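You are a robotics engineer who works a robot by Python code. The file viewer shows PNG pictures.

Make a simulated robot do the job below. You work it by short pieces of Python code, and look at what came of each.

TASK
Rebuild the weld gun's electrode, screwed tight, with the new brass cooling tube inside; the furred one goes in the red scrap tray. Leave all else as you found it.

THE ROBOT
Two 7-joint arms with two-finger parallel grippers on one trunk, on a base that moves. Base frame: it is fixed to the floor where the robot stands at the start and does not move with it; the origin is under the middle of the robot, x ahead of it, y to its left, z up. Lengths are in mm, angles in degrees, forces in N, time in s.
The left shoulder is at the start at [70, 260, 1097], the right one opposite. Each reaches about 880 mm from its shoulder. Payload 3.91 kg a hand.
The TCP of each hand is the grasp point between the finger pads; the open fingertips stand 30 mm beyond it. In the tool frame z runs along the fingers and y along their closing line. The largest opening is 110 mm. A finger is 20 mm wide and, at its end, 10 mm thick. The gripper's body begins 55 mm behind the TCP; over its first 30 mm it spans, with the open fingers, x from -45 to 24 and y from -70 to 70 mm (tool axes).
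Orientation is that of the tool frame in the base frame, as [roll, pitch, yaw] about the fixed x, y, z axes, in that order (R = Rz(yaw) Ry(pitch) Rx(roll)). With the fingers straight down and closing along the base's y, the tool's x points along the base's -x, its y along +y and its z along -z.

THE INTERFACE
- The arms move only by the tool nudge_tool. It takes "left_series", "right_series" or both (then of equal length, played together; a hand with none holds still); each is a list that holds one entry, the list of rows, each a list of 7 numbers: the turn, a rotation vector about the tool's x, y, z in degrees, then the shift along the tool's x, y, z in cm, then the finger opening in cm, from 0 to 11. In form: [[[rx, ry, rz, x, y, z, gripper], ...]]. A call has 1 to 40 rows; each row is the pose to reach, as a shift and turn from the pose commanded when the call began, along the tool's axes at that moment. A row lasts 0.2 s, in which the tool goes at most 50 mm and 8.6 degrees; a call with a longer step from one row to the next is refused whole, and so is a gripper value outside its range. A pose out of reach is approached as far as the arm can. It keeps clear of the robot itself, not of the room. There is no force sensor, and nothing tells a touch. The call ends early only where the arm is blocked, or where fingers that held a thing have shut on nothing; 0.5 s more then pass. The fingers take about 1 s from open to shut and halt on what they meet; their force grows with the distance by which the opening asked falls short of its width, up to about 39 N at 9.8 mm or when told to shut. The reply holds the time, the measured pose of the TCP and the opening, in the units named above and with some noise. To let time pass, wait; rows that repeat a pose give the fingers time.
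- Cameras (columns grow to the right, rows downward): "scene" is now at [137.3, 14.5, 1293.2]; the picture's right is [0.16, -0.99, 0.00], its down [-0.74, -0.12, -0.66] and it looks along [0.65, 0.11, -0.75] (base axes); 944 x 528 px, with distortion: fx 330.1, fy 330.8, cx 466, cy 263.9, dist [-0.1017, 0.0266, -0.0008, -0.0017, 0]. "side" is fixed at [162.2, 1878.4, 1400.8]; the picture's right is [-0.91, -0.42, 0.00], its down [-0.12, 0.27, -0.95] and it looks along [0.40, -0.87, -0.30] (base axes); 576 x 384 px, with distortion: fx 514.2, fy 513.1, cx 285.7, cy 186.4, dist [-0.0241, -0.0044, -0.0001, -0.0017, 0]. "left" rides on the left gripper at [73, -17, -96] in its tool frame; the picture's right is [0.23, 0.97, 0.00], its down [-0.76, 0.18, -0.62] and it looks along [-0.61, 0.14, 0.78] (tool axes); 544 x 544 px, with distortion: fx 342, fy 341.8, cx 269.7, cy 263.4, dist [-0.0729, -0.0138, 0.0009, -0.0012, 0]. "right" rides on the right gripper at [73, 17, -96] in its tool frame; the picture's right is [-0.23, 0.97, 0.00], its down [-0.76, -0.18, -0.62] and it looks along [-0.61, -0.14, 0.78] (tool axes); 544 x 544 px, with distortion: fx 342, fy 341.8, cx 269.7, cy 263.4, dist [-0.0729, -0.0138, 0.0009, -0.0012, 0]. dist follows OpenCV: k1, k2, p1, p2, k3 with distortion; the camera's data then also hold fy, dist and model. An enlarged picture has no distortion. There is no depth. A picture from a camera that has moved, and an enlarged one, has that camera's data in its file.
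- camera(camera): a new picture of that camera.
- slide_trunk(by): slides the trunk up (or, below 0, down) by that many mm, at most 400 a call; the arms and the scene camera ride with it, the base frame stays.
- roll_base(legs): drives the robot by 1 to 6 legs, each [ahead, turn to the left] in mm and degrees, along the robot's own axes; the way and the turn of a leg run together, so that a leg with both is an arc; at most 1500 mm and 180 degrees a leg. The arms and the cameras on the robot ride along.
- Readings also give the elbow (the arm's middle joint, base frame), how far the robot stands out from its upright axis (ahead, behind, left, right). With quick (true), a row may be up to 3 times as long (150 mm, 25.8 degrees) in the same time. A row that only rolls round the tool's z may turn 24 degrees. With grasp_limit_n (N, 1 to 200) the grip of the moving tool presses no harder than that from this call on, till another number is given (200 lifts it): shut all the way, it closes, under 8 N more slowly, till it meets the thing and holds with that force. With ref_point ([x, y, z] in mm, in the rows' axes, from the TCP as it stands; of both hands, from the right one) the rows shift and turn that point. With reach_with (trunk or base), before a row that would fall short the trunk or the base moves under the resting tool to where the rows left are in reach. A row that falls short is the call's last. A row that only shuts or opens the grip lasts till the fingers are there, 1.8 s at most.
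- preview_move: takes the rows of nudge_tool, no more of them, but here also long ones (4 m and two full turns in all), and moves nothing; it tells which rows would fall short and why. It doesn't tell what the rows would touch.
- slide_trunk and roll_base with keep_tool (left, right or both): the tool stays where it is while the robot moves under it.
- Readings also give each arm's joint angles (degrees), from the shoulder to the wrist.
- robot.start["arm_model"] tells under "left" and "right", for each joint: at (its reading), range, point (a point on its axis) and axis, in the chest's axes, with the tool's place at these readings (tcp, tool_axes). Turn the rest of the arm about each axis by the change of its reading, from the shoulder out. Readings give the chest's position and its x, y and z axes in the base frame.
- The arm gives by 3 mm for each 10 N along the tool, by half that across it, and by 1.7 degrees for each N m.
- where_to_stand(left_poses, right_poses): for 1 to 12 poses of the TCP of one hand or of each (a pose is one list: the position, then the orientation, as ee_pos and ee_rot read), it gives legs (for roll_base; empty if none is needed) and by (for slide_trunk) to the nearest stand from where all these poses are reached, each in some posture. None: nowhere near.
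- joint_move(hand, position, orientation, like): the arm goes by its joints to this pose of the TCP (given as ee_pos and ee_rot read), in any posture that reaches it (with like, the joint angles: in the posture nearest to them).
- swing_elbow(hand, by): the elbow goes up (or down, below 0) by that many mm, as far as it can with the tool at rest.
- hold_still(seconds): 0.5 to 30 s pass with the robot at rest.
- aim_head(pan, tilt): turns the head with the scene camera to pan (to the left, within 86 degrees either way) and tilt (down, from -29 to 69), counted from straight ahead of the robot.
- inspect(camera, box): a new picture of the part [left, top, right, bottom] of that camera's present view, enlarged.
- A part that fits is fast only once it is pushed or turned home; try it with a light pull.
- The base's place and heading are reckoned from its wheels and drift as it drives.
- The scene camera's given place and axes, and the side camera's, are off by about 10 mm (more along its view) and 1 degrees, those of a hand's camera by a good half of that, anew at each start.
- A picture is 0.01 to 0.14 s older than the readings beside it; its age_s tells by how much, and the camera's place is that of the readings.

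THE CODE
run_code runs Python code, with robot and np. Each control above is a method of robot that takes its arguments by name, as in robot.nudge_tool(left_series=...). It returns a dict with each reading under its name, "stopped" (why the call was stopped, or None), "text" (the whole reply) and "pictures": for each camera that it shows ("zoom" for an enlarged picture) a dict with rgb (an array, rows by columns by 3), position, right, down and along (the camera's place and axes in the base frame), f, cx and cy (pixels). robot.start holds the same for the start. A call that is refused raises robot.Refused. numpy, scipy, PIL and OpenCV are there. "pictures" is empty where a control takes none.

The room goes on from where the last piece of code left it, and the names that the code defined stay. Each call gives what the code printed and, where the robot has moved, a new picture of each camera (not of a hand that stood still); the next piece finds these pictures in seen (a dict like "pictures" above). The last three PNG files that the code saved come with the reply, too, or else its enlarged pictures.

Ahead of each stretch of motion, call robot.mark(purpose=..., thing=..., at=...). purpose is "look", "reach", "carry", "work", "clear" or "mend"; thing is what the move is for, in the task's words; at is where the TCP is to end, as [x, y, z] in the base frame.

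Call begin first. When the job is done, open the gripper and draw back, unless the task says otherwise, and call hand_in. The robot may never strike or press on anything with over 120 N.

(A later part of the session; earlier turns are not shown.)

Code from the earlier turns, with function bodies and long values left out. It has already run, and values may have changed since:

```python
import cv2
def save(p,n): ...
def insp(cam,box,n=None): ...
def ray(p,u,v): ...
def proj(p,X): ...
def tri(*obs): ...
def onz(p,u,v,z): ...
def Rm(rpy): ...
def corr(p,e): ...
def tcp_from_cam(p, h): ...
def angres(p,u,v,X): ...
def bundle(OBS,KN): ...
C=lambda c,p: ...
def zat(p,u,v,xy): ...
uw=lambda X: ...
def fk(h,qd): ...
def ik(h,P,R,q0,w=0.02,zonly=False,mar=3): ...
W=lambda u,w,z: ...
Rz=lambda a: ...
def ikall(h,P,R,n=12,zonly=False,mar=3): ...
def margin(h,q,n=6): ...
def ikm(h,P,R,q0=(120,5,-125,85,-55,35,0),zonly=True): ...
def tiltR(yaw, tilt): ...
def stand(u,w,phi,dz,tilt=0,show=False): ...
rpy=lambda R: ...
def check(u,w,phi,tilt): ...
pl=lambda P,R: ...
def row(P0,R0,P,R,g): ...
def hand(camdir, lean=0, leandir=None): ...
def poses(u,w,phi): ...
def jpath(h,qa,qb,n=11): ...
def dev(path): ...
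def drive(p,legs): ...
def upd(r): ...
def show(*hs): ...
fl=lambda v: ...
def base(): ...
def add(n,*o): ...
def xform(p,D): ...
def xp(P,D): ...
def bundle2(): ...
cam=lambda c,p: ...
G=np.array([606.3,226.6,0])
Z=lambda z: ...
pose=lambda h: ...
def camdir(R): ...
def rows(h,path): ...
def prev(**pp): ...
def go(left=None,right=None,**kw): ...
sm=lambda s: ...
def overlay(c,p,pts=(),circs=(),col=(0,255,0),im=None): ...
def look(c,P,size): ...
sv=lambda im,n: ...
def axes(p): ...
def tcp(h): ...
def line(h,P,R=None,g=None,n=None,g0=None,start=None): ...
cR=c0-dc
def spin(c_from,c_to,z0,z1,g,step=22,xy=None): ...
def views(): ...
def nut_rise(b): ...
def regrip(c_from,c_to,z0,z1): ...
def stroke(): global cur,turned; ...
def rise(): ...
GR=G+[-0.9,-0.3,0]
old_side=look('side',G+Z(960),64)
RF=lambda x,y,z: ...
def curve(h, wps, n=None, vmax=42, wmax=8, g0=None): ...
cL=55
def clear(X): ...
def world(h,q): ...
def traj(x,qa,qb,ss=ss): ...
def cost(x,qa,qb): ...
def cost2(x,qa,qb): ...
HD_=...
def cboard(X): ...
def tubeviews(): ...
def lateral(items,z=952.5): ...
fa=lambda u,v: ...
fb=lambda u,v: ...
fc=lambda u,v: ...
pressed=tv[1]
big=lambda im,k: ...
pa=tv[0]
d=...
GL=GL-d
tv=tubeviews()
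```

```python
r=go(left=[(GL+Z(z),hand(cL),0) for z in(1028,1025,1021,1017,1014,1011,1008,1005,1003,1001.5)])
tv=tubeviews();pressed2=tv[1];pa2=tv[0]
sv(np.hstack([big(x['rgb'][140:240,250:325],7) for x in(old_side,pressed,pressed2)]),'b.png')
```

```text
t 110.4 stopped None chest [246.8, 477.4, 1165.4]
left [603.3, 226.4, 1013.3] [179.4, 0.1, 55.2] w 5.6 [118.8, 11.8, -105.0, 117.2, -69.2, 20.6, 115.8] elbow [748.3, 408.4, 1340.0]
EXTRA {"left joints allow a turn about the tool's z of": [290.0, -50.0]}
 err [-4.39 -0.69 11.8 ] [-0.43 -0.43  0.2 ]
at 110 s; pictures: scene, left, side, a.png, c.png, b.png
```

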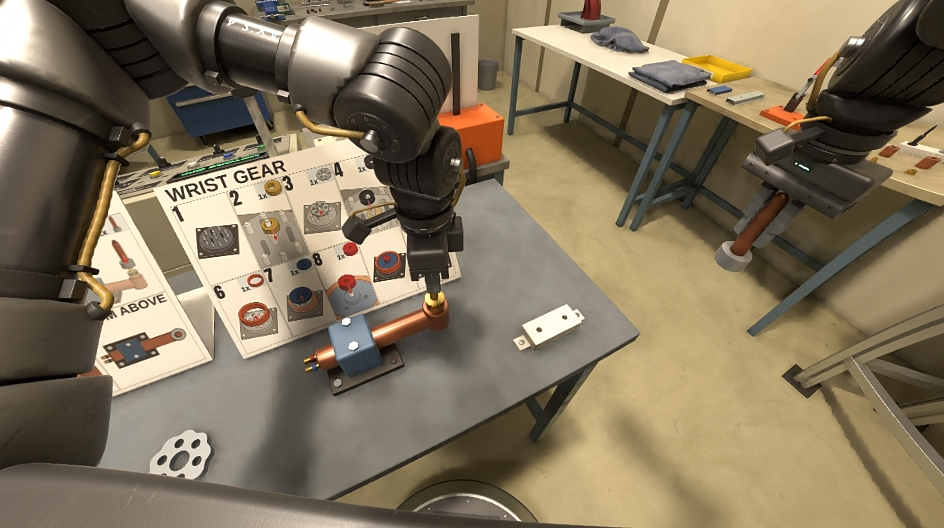

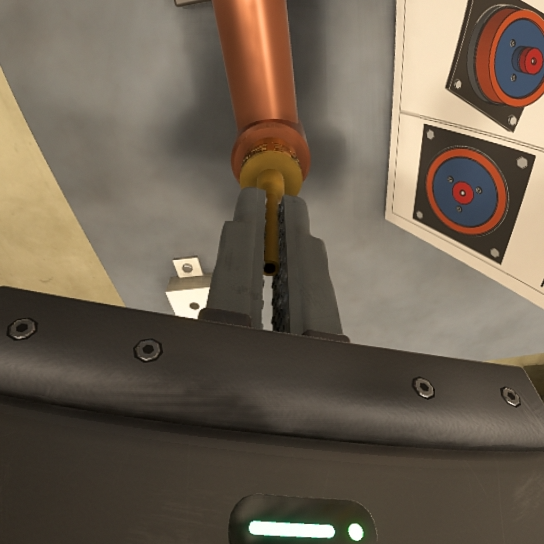

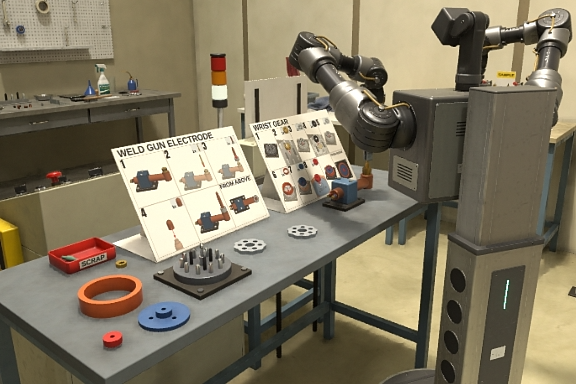

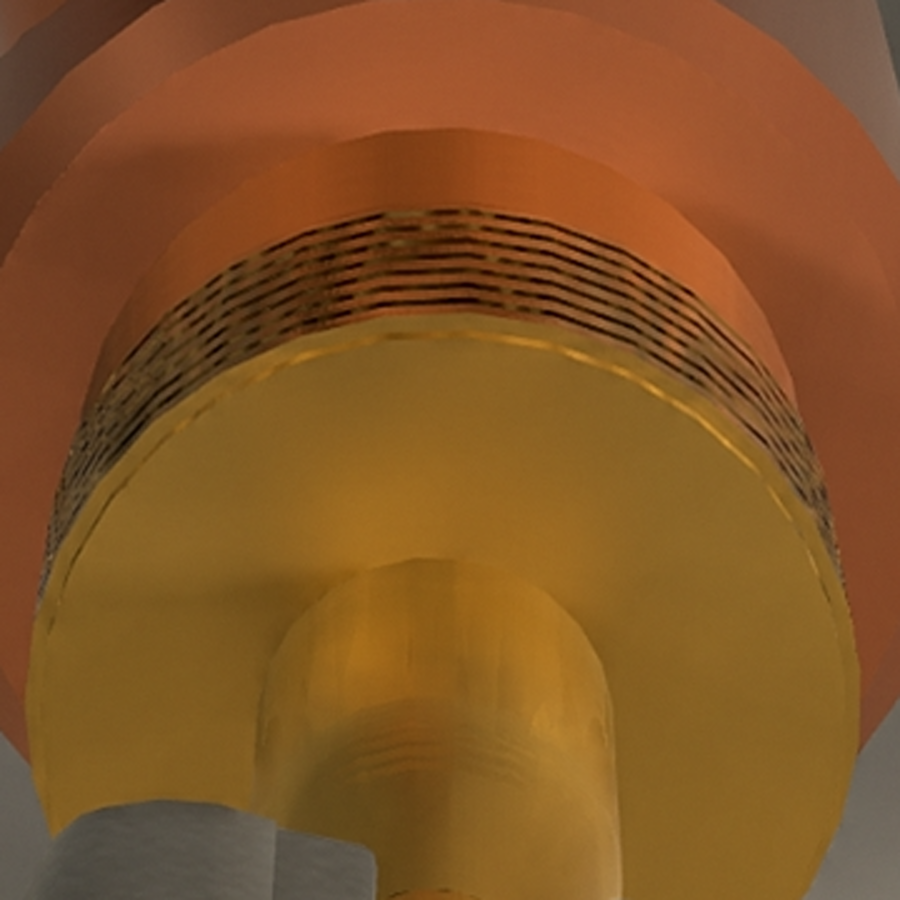

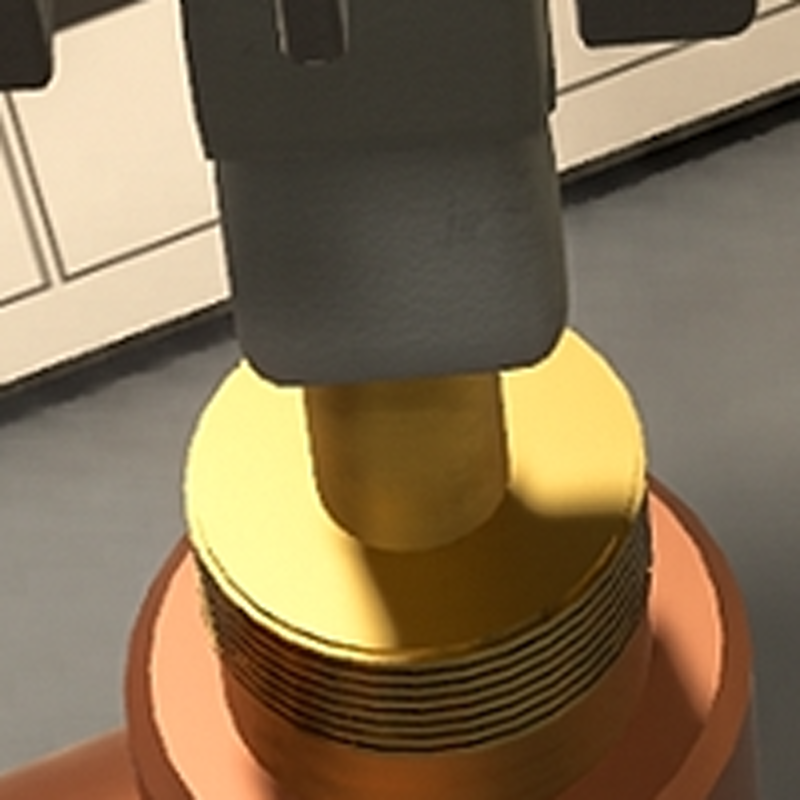

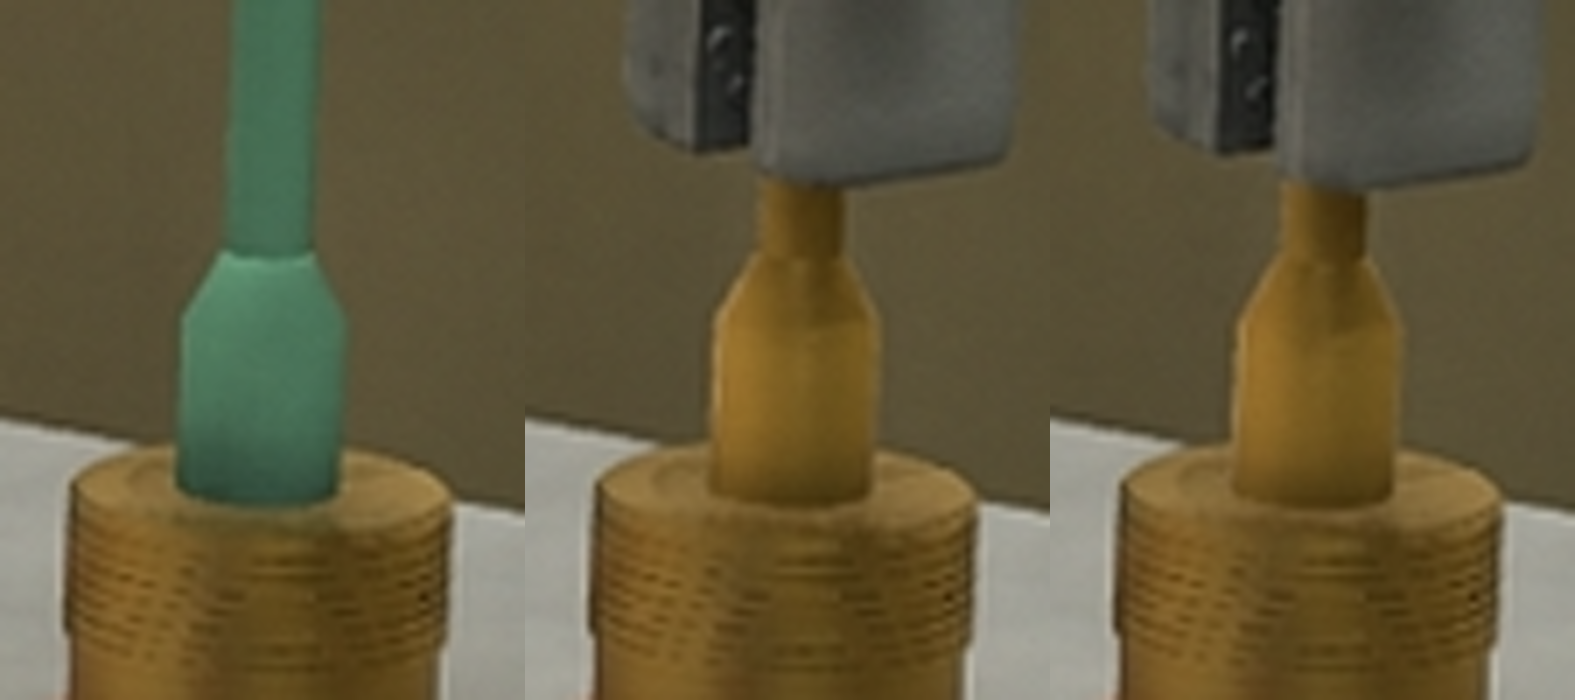

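```python
def shift(im0,im1,roi):
    x0,y0,x1,y1=roi;g=lambda im:cv2.GaussianBlur(im.astype(np.float32)[...,0]-im.astype(np.float32)[...,2],(0,0),.8)
    w=np.array([[1,0,x0],[0,1,y0]],np.float32)
    _,w=cv2.findTransformECC(g(im0)[y0:y1,x0:x1],g(im1),w,cv2.MOTION_TRANSLATION,(3,100,1e-6),None,1)
    return np.array([w[0,2]-x0,y0-w[1,2]])*0.57
def tube_rise(): return shift(pressed2['rgb'],look('side',G+Z(960),64)['rgb'],(268,160,310,198))
robot.mark(purpose='work',thing='new brass cooling tube',at=fl(GL+Z(1013.7)))
r=go(left=[(GL+Z(z),hand(cL),0) for z in(1006,1010,1012,1013,1013.7)]);print(tube_rise())
tv=tubeviews()
sv(np.hstack([big(x['rgb'][100:460,100:460],2) for x in(pa2,tv[0])]),'a.png')
sv(np.hstack([big(x['rgb'][140:240,250:325],7) for x in(old_side,pressed2,tv[1])]),'b.png')
```

```text
t 111.7 stopped None chest [247.3, 474.8, 1165.7]
left [603.3, 225.9, 1013.3] [179.6, 0.1, 55.1] w 5.8 [118.9, 11.7, -104.7, 117.2, -69.4, 21.0, 115.9] elbow [749.2, 408.8, 1341.9]
EXTRA {"left joints allow a turn about the tool's z of": [290.0, -50.0]}
 err [-4.39 -1.19 -0.4 ] [-0.31 -0.27  0.1 ]
[0.09 0.04]
at 112 s; pictures: scene, side, c.png, a.png, b.png
```

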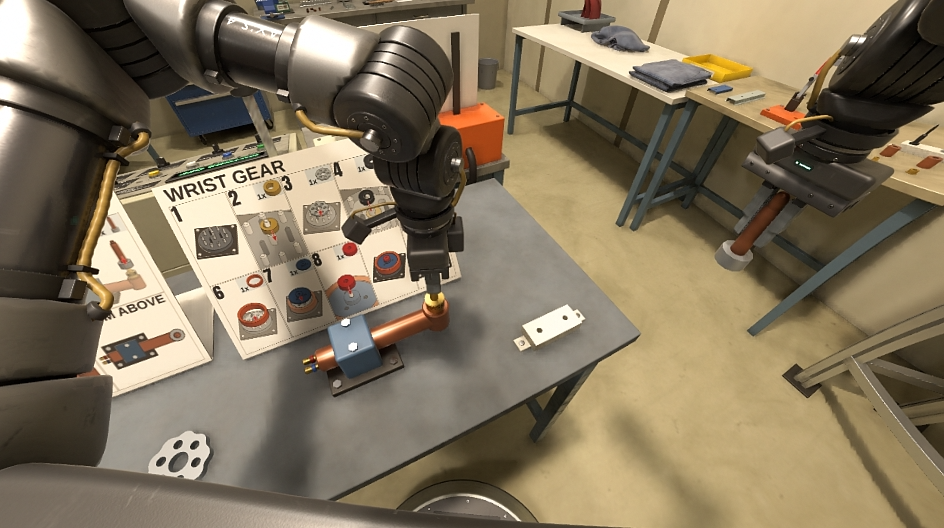

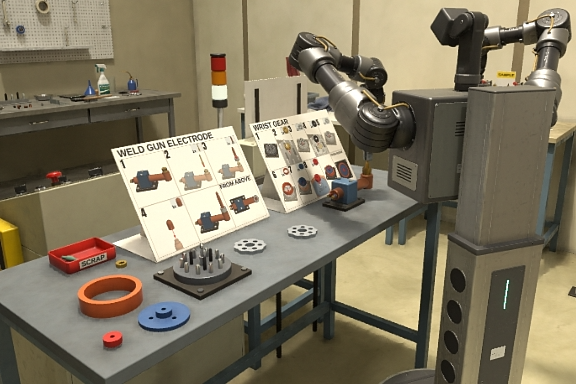

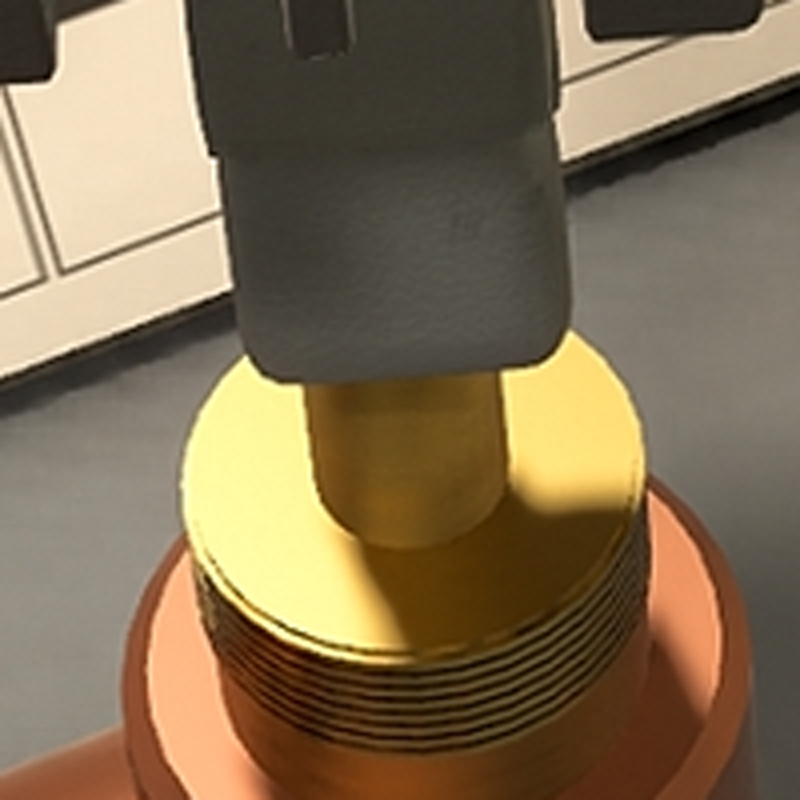

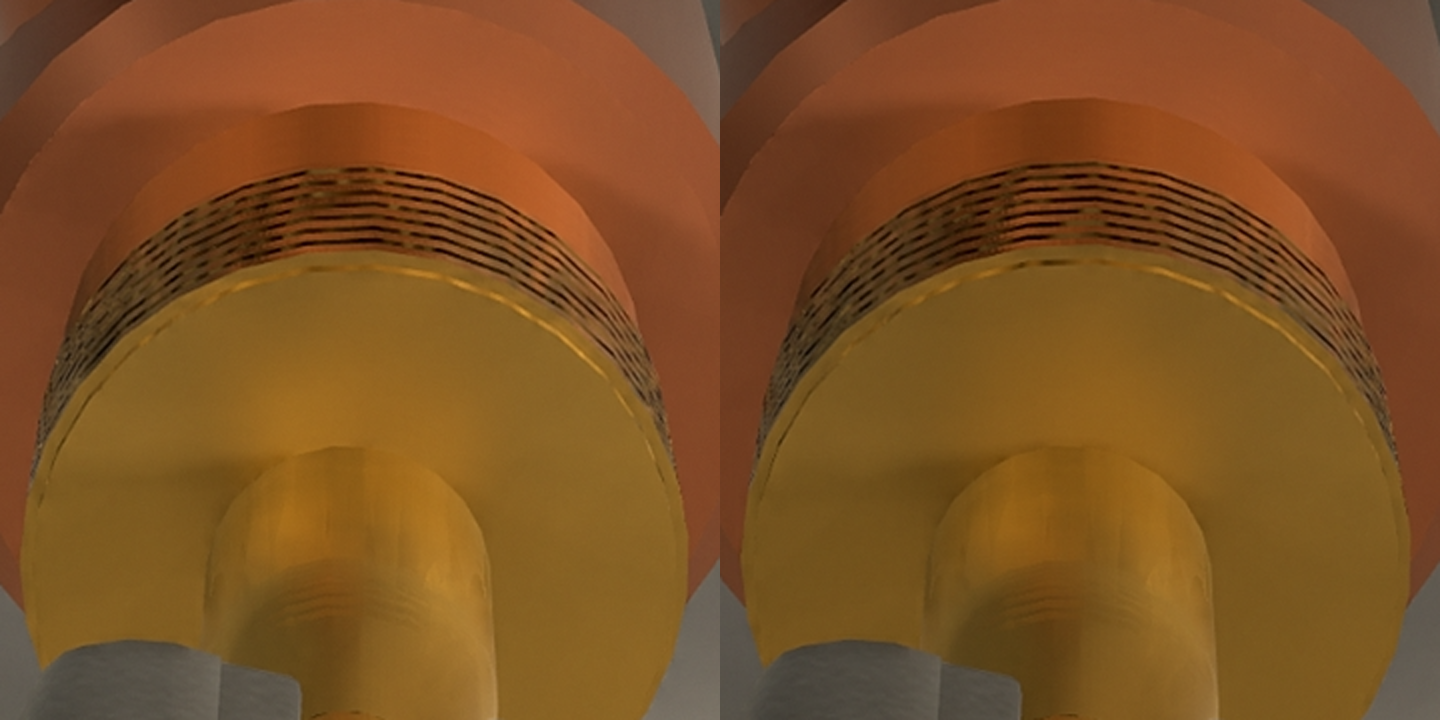

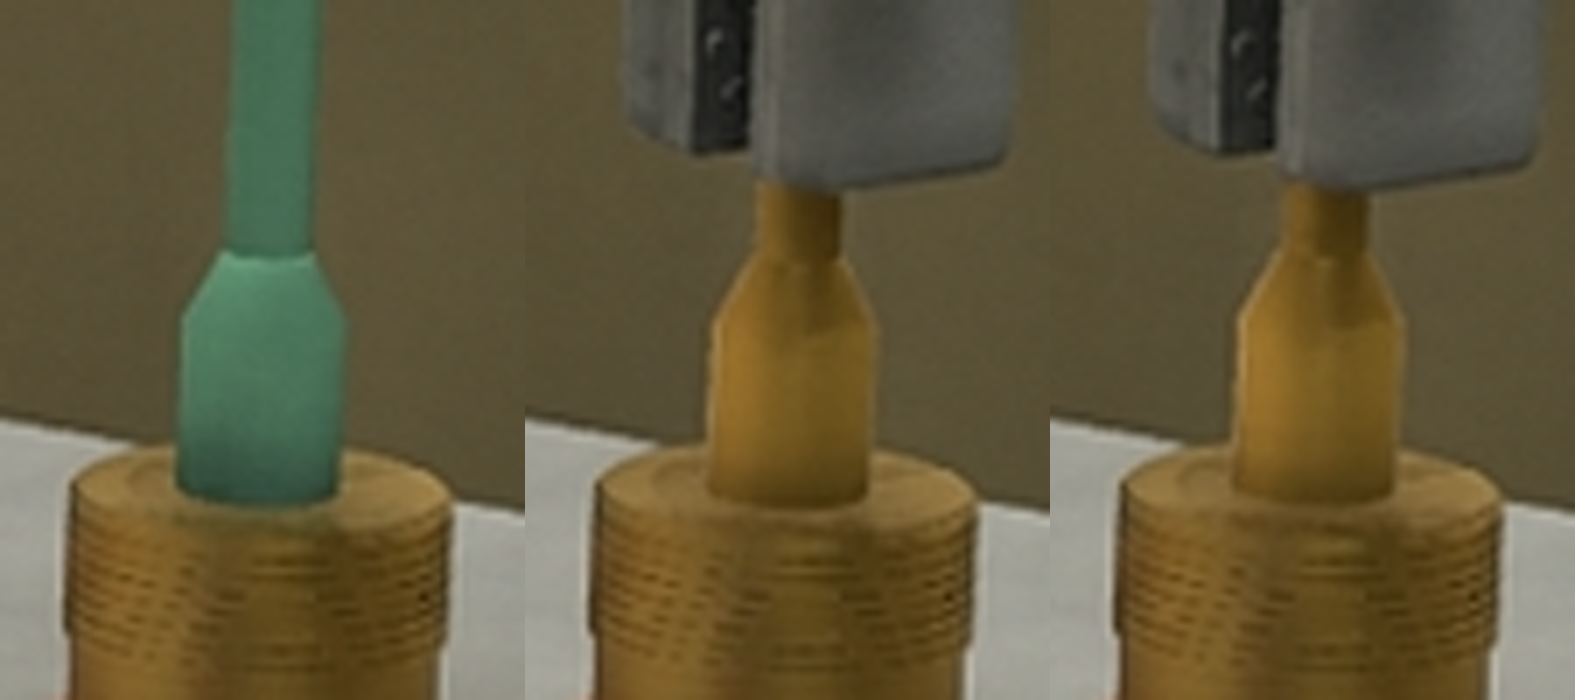

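```python
for z in(1014.1,1014.5):
    r=go(left=[(GL+Z(z),hand(cL),0)]);h=tube_rise();print(z,h)
    if h[1]>0.25:break
b=look('side',G+Z(960),64)
sv(np.hstack([big(x['rgb'][140:240,250:325],7) for x in(pressed2,b)]),'b.png')
```

```text
t 112.3 stopped None chest [247.1, 474.6, 1165.8]
left [602.7, 225.3, 1014.1] [179.6, 0.2, 55.1] w 5.8 [119.0, 11.9, -104.6, 117.4, -69.3, 21.0, 115.9] elbow [752.6, 406.4, 1342.0]
EXTRA {"left joints allow a turn about the tool's z of": [290.0, -50.0]}
 err [-4.99 -1.79  0.  ] [-0.39 -0.21  0.1 ]
1014.1 [0.05 0.85]
at 112 s; pictures: scene, side, b.png
```

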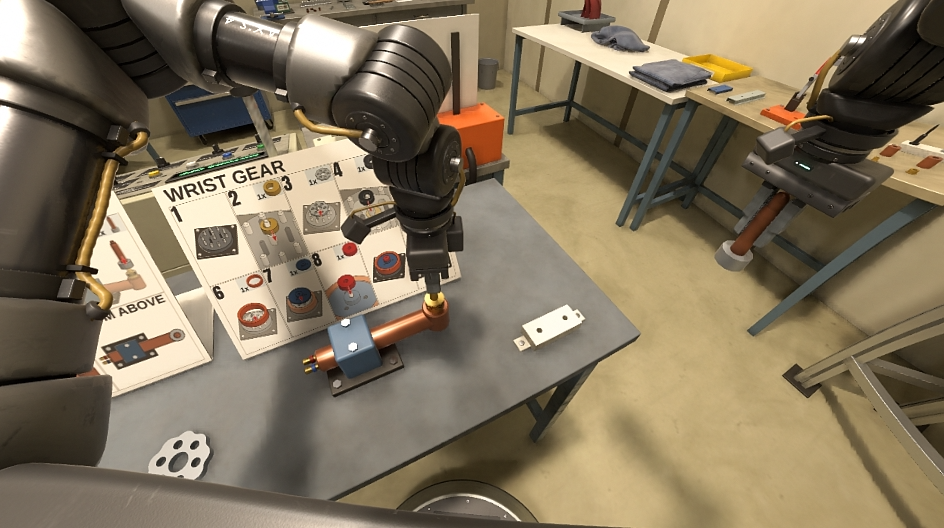

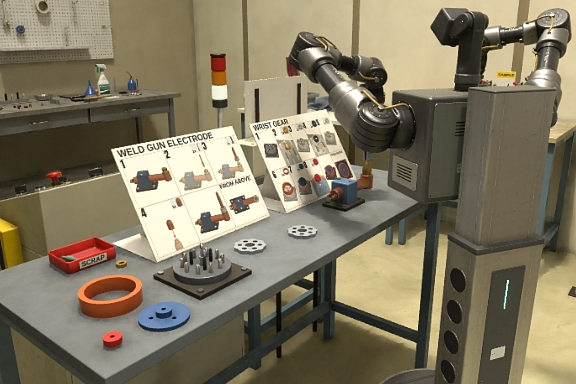

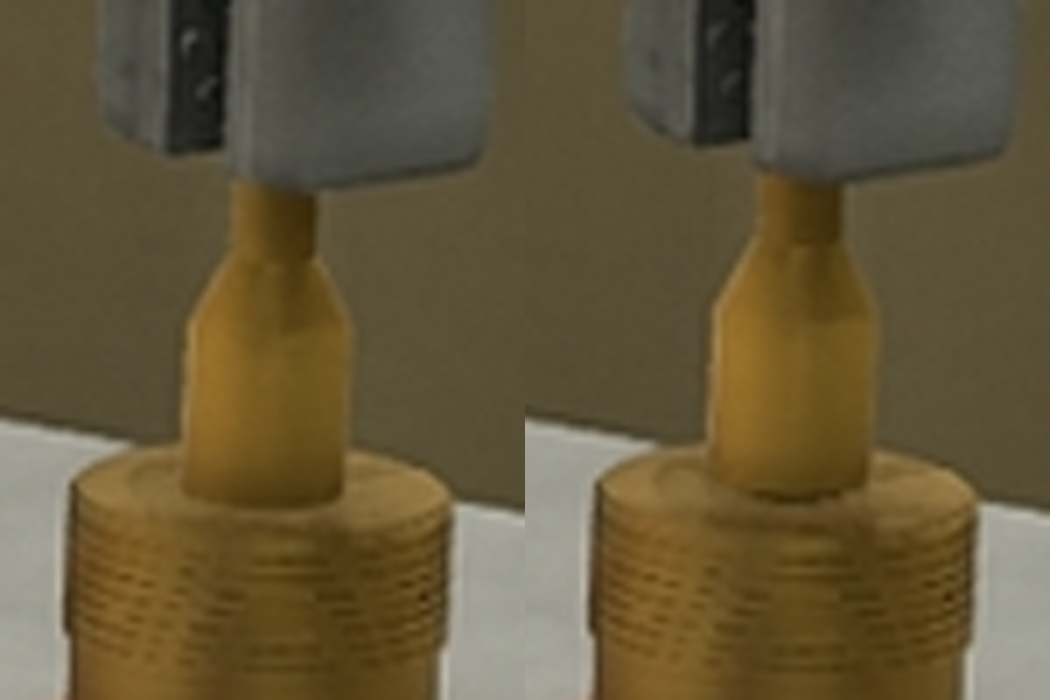

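```python
GL=GL+[0.4,-0.4,0]
robot.mark(purpose='work',thing='new brass cooling tube',at=fl(GL+Z(1013)))
r=go(left=[(GL+Z(z),hand(cL),0) for z in(1023,1032,1039,1038,1034,1031)])
tv=tubeviews();print(tv[3])
```

```text
t 113.9 stopped None chest [247.0, 474.9, 1165.8]
left [603.3, 225.6, 1030.5] [179.7, 0.1, 55.1] w 5.8 [120.6, 12.1, -103.3, 116.7, -70.4, 23.5, 115.4] elbow [747.9, 413.4, 1349.1]
EXTRA {"left joints allow a turn about the tool's z of": [290.0, -50.0]}
 err [-4.79 -1.09 -0.5 ] [-0.25 -0.19  0.1 ]
(np.int64(377), np.int64(162))
at 114 s; pictures: scene, left, side, a.png, b.png, c.png
```

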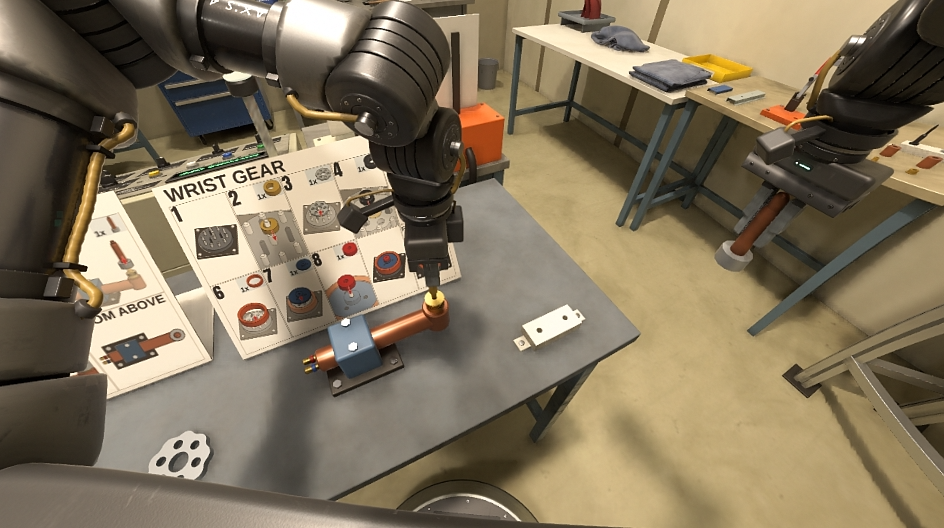

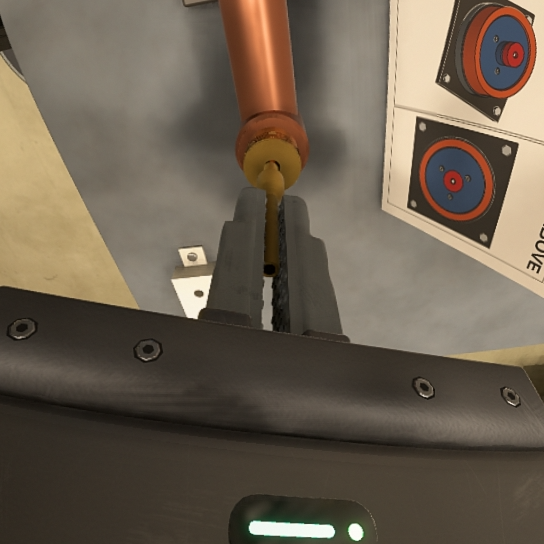

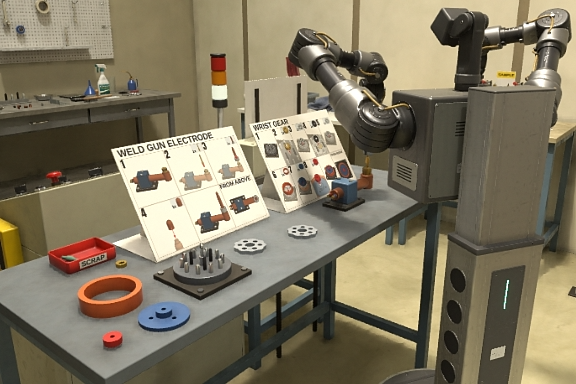

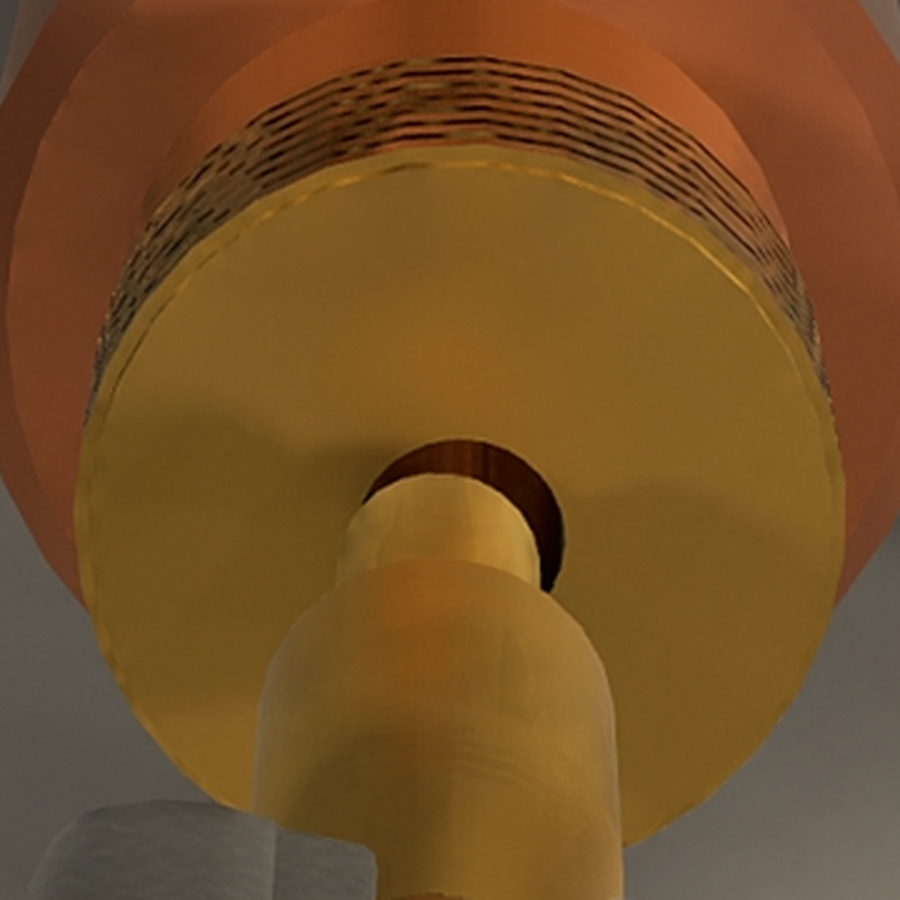

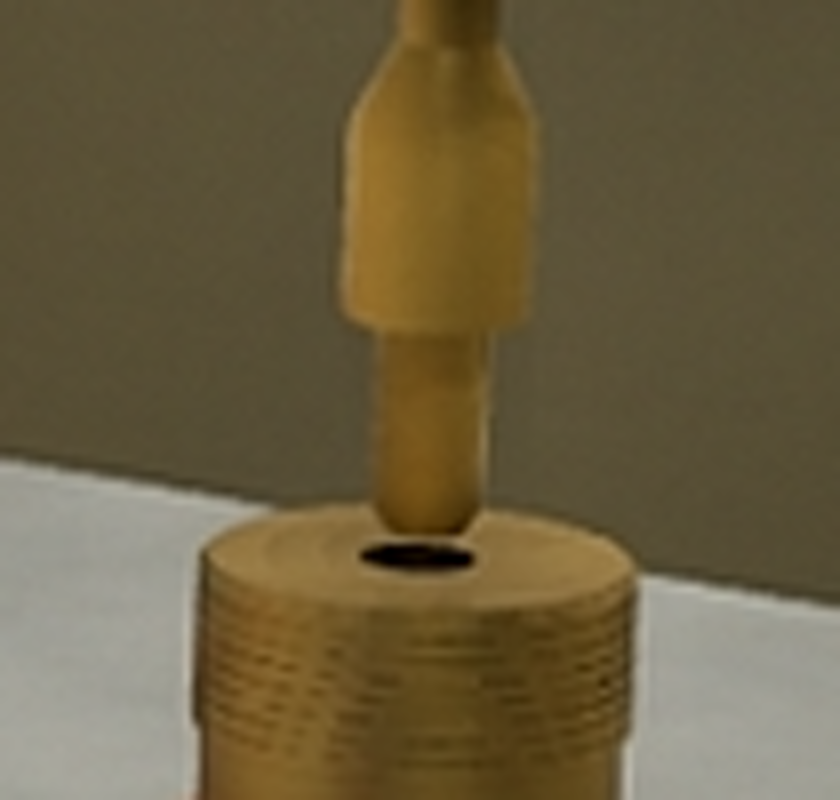

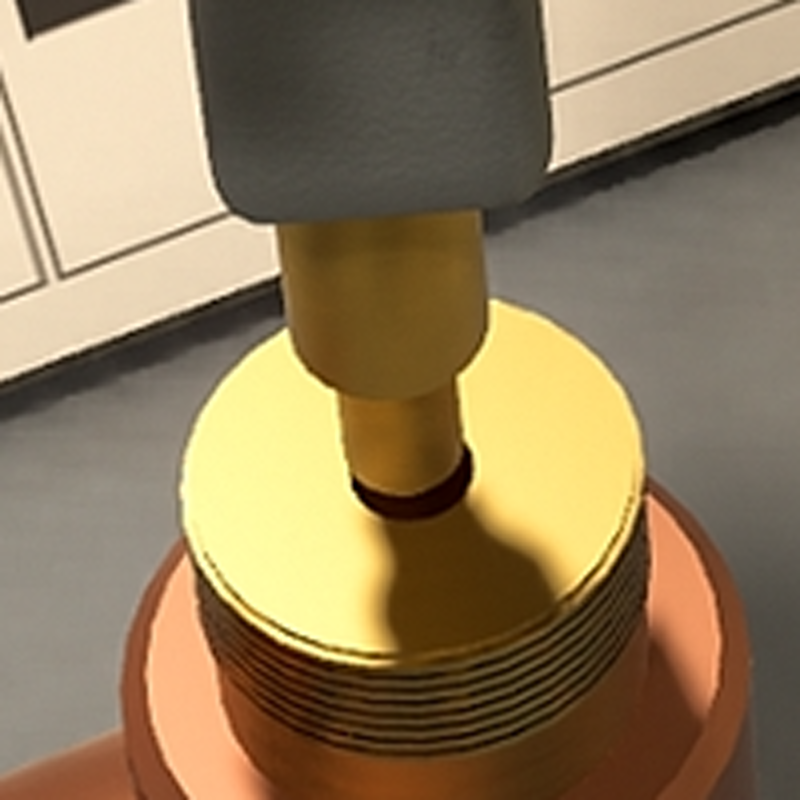

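```python
d=lateral([('left',tv[0],fa(460,541),fa(437.5,580)),('side',tv[1],fb(417,557),fb(430,470)),('scene',tv[2],fc(412,470),fc(403,435))])
GL=GL-d+[0.2,-0.1,0]
robot.mark(purpose='work',thing='new brass cooling tube',at=fl(GL+Z(1013)))
r=go(left=[(GL+Z(z),hand(cL),0) for z in(1030.3,1028,1025,1021,1017,1014,1011,1007,1004,1002)]);print(tube_rise())
r=go(left=[(GL+Z(z),hand(cL),0) for z in(1007,1011)]);print(tube_rise())
tv=tubeviews()
sv(np.hstack([big(x['rgb'][140:240,250:325],7) for x in(old_side,pressed2,tv[1])]),'b.png')
```

```text
left [ 0.93 -0.37] -0.92
side [0.96 0.27] -0.62
scene [0.51 0.86] 0.31
offset [-0.76  0.75] res [-0.07  0.09 -0.06]
t 116.0 stopped None chest [245.5, 476.2, 1166.3]
left [604.5, 225.8, 1011.8] [179.6, 0.2, 55.2] w 5.8 [118.1, 12.0, -104.2, 116.9, -70.1, 20.5, 115.4] elbow [751.0, 405.8, 1337.1]
EXTRA {"left joints allow a turn about the tool's z of": [290.0, -50.0]}
 err [-4.54 -0.03  9.8 ] [-0.39 -0.21  0.2 ]
[-0.45 -0.33]
t 116.7 stopped None chest [246.8, 475.4, 1166.8]
left [604.8, 225.5, 1011.8] [179.9, 0.1, 55.1] w 5.8 [118.9, 11.9, -105.0, 117.1, -69.0, 21.0, 115.6] elbow [752.7, 406.7, 1343.6]
EXTRA {"left joints allow a turn about the tool's z of": [290.0, -50.0]}
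 err [-4.24 -0.33  0.8 ] [-0.14 -0.02  0.1 ]
[-0.51 -0.23]
at 117 s; pictures: scene, left, side, a.png, c.png, b.png
```

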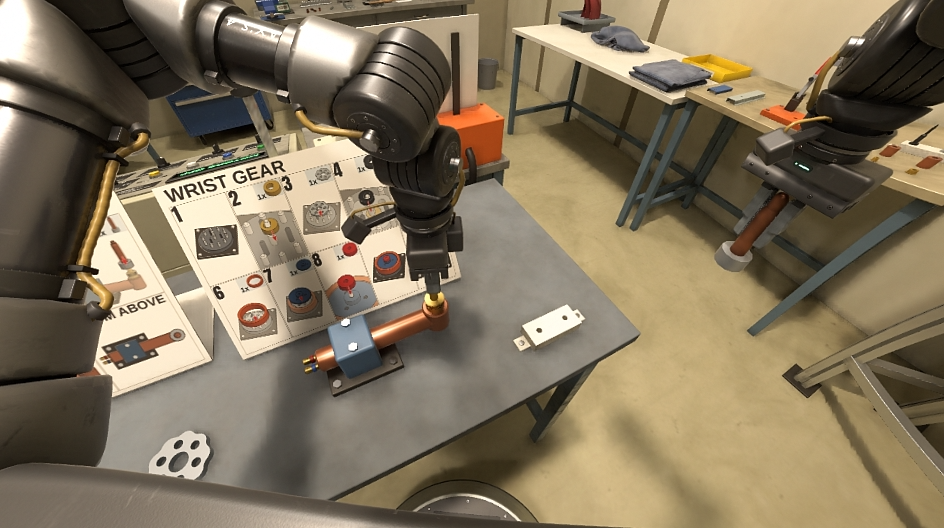

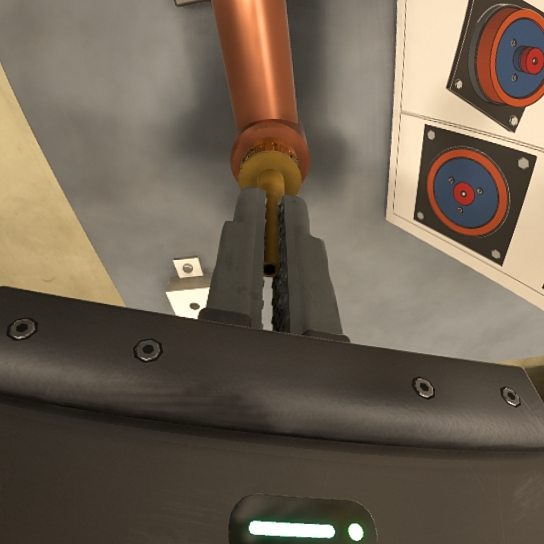

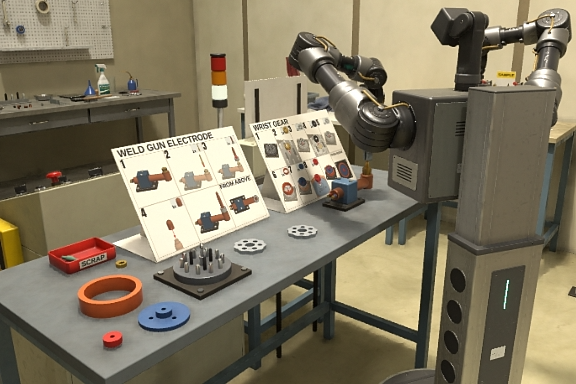

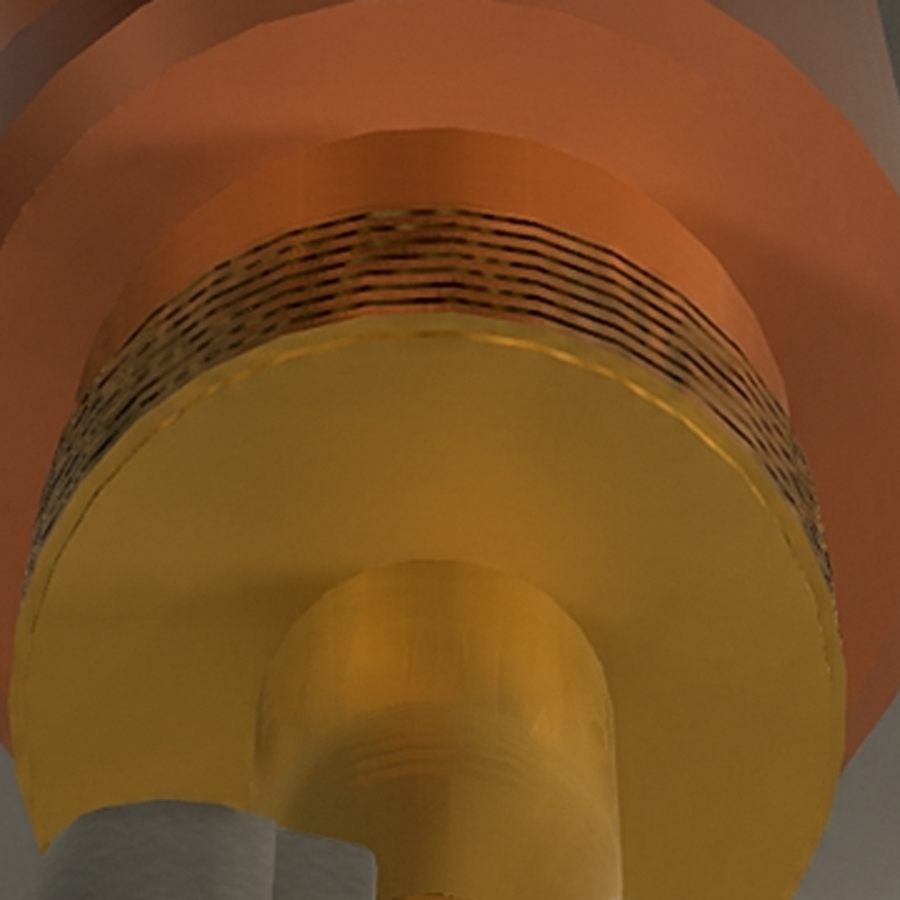

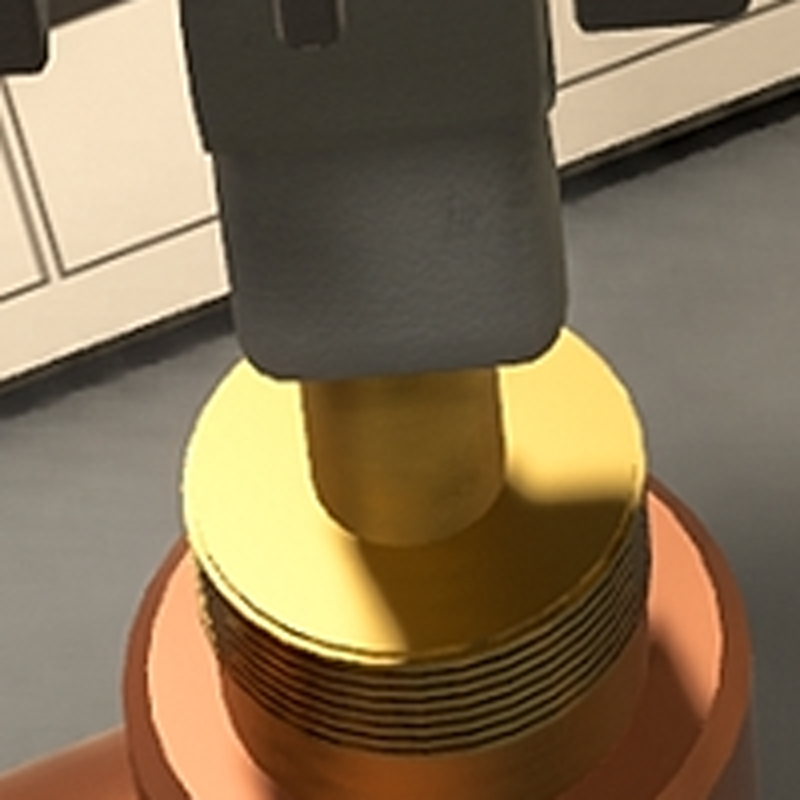

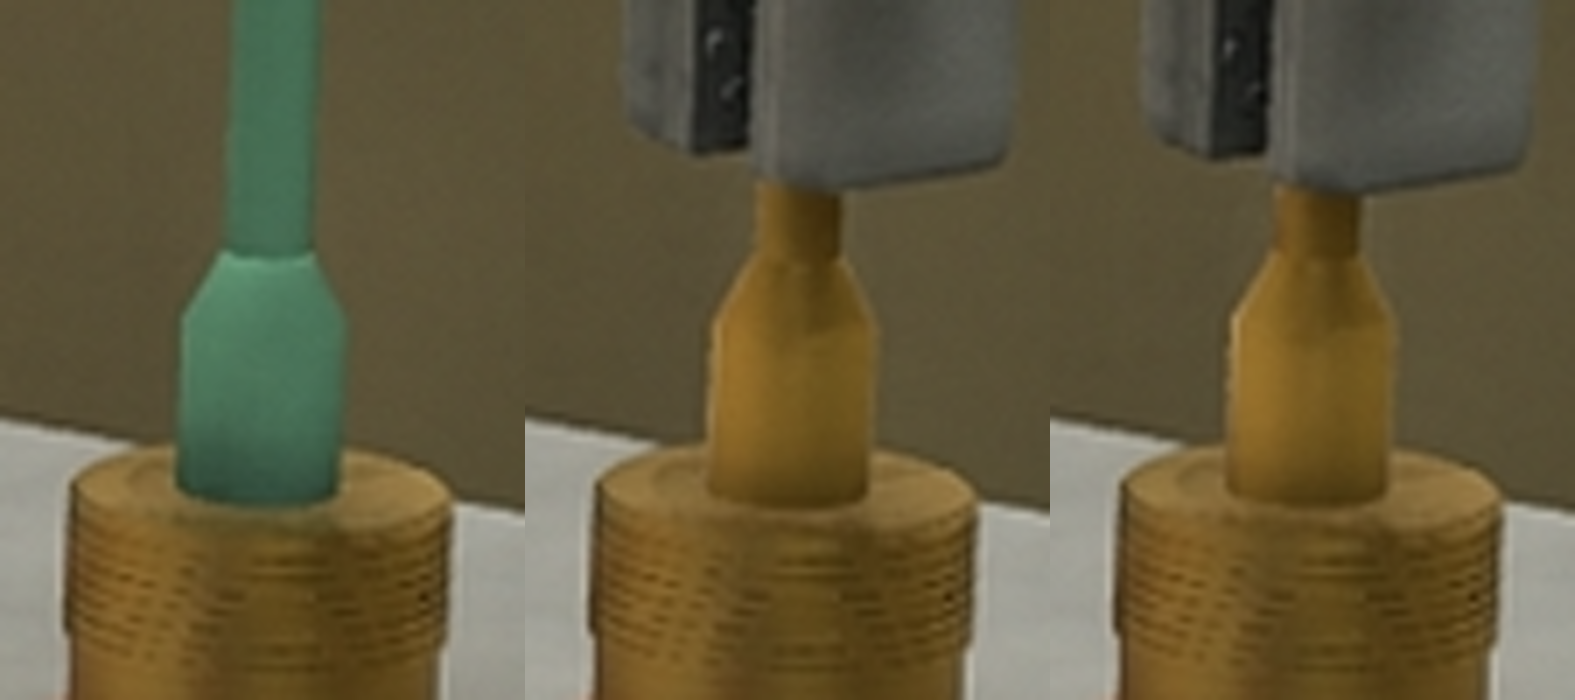

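```python
LP=RF(425,330,1140)
robot.mark(purpose='clear',thing='new brass cooling tube',at=fl(LP))
r=go(left=[(GL+Z(1011),hand(cL),2.6),(GL+Z(1035),hand(cL),3),(GL+Z(1066),hand(cL),3.4)])
print('tube after release',tube_rise())
a=look('left',G+Z(990),150);sv(a['rgb'],'c.png')
pL=curve('left',[((GL+LP)*[.5,.5,0]+Z(1125),hand(cL),3.4),(LP,hand(cL),3.4)],n=9);pL+=[pL[-1]]*4
cS=cR+328
pr=curve('right',[(GR+Z(1112),hand(cS),0)],n=13)
t=prev(left=pL,right=pr);print(t,[cboard(P+HD_@R.T) for P,R,g in pL])
if t.startswith('every') and abs(tube_rise()[1])<0.6:
    robot.mark(purpose='carry',thing="weld gun's electrode",at=fl(GR+Z(1023)))
    r=go(left=pL,right=pr)
    a=insp('right',[190,80,340,230]);c=look('scene',G+Z(1000),100)
    sv(a['rgb'],'a.png');sv(overlay('scene',c,[G+Z(1021)],[(G+Z(952.5),15),(G+Z(1056),21.5),(G+Z(1034),21.5)]),'b.png')
```

```text
t 118.1 stopped None chest [246.3, 475.0, 1167.2]
left [608.3, 223.3, 1067.5] [179.9, 0.1, 55.1] w 33.9 [125.9, 12.6, -104.2, 114.7, -69.3, 29.0, 113.3] elbow [734.0, 426.8, 1383.9]
EXTRA {"left joints allow a turn about the tool's z of": [290.0, -60.0]}
 err [-0.74 -2.53  1.5 ] [-0.14 -0.02  0.1 ]
tube after release [-0.22  0.18]
every row is in reach [132, 129, 124, 118, 109, 99, 89, 78, 66, 66, 66, 66, 66]
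t 121.3 stopped None chest [246.1, 476.5, 1165.9]
left [777.5, 407.0, 1139.7] [179.9, 0.2, 55.1] w 33.9 [150.2, 41.6, -128.6, 119.4, -75.0, 39.2, 78.3] elbow [762.0, 656.2, 1416.8]
right [603.7, 226.2, 1112.0] [-179.8, -0.1, 143.8] w 20.0 [138.4, -11.6, -113.0, 91.9, -52.9, 46.0, -169.6] elbow [365.4, 136.4, 1429.4]
EXTRA {"left joints allow a turn about the tool's z of": [250.0, -90.0], "right joints allow a turn about the tool's z of": [350.0, -10.0]}
 err [-4.63 -0.37 -0.3 ] [-0.22  0.03  0.1 ]
 err [-1.7 -0.1  0. ] [-0.1   0.2   0.24]
at 121 s; pictures: scene, right, left, side, c.png, a.png, b.png
```

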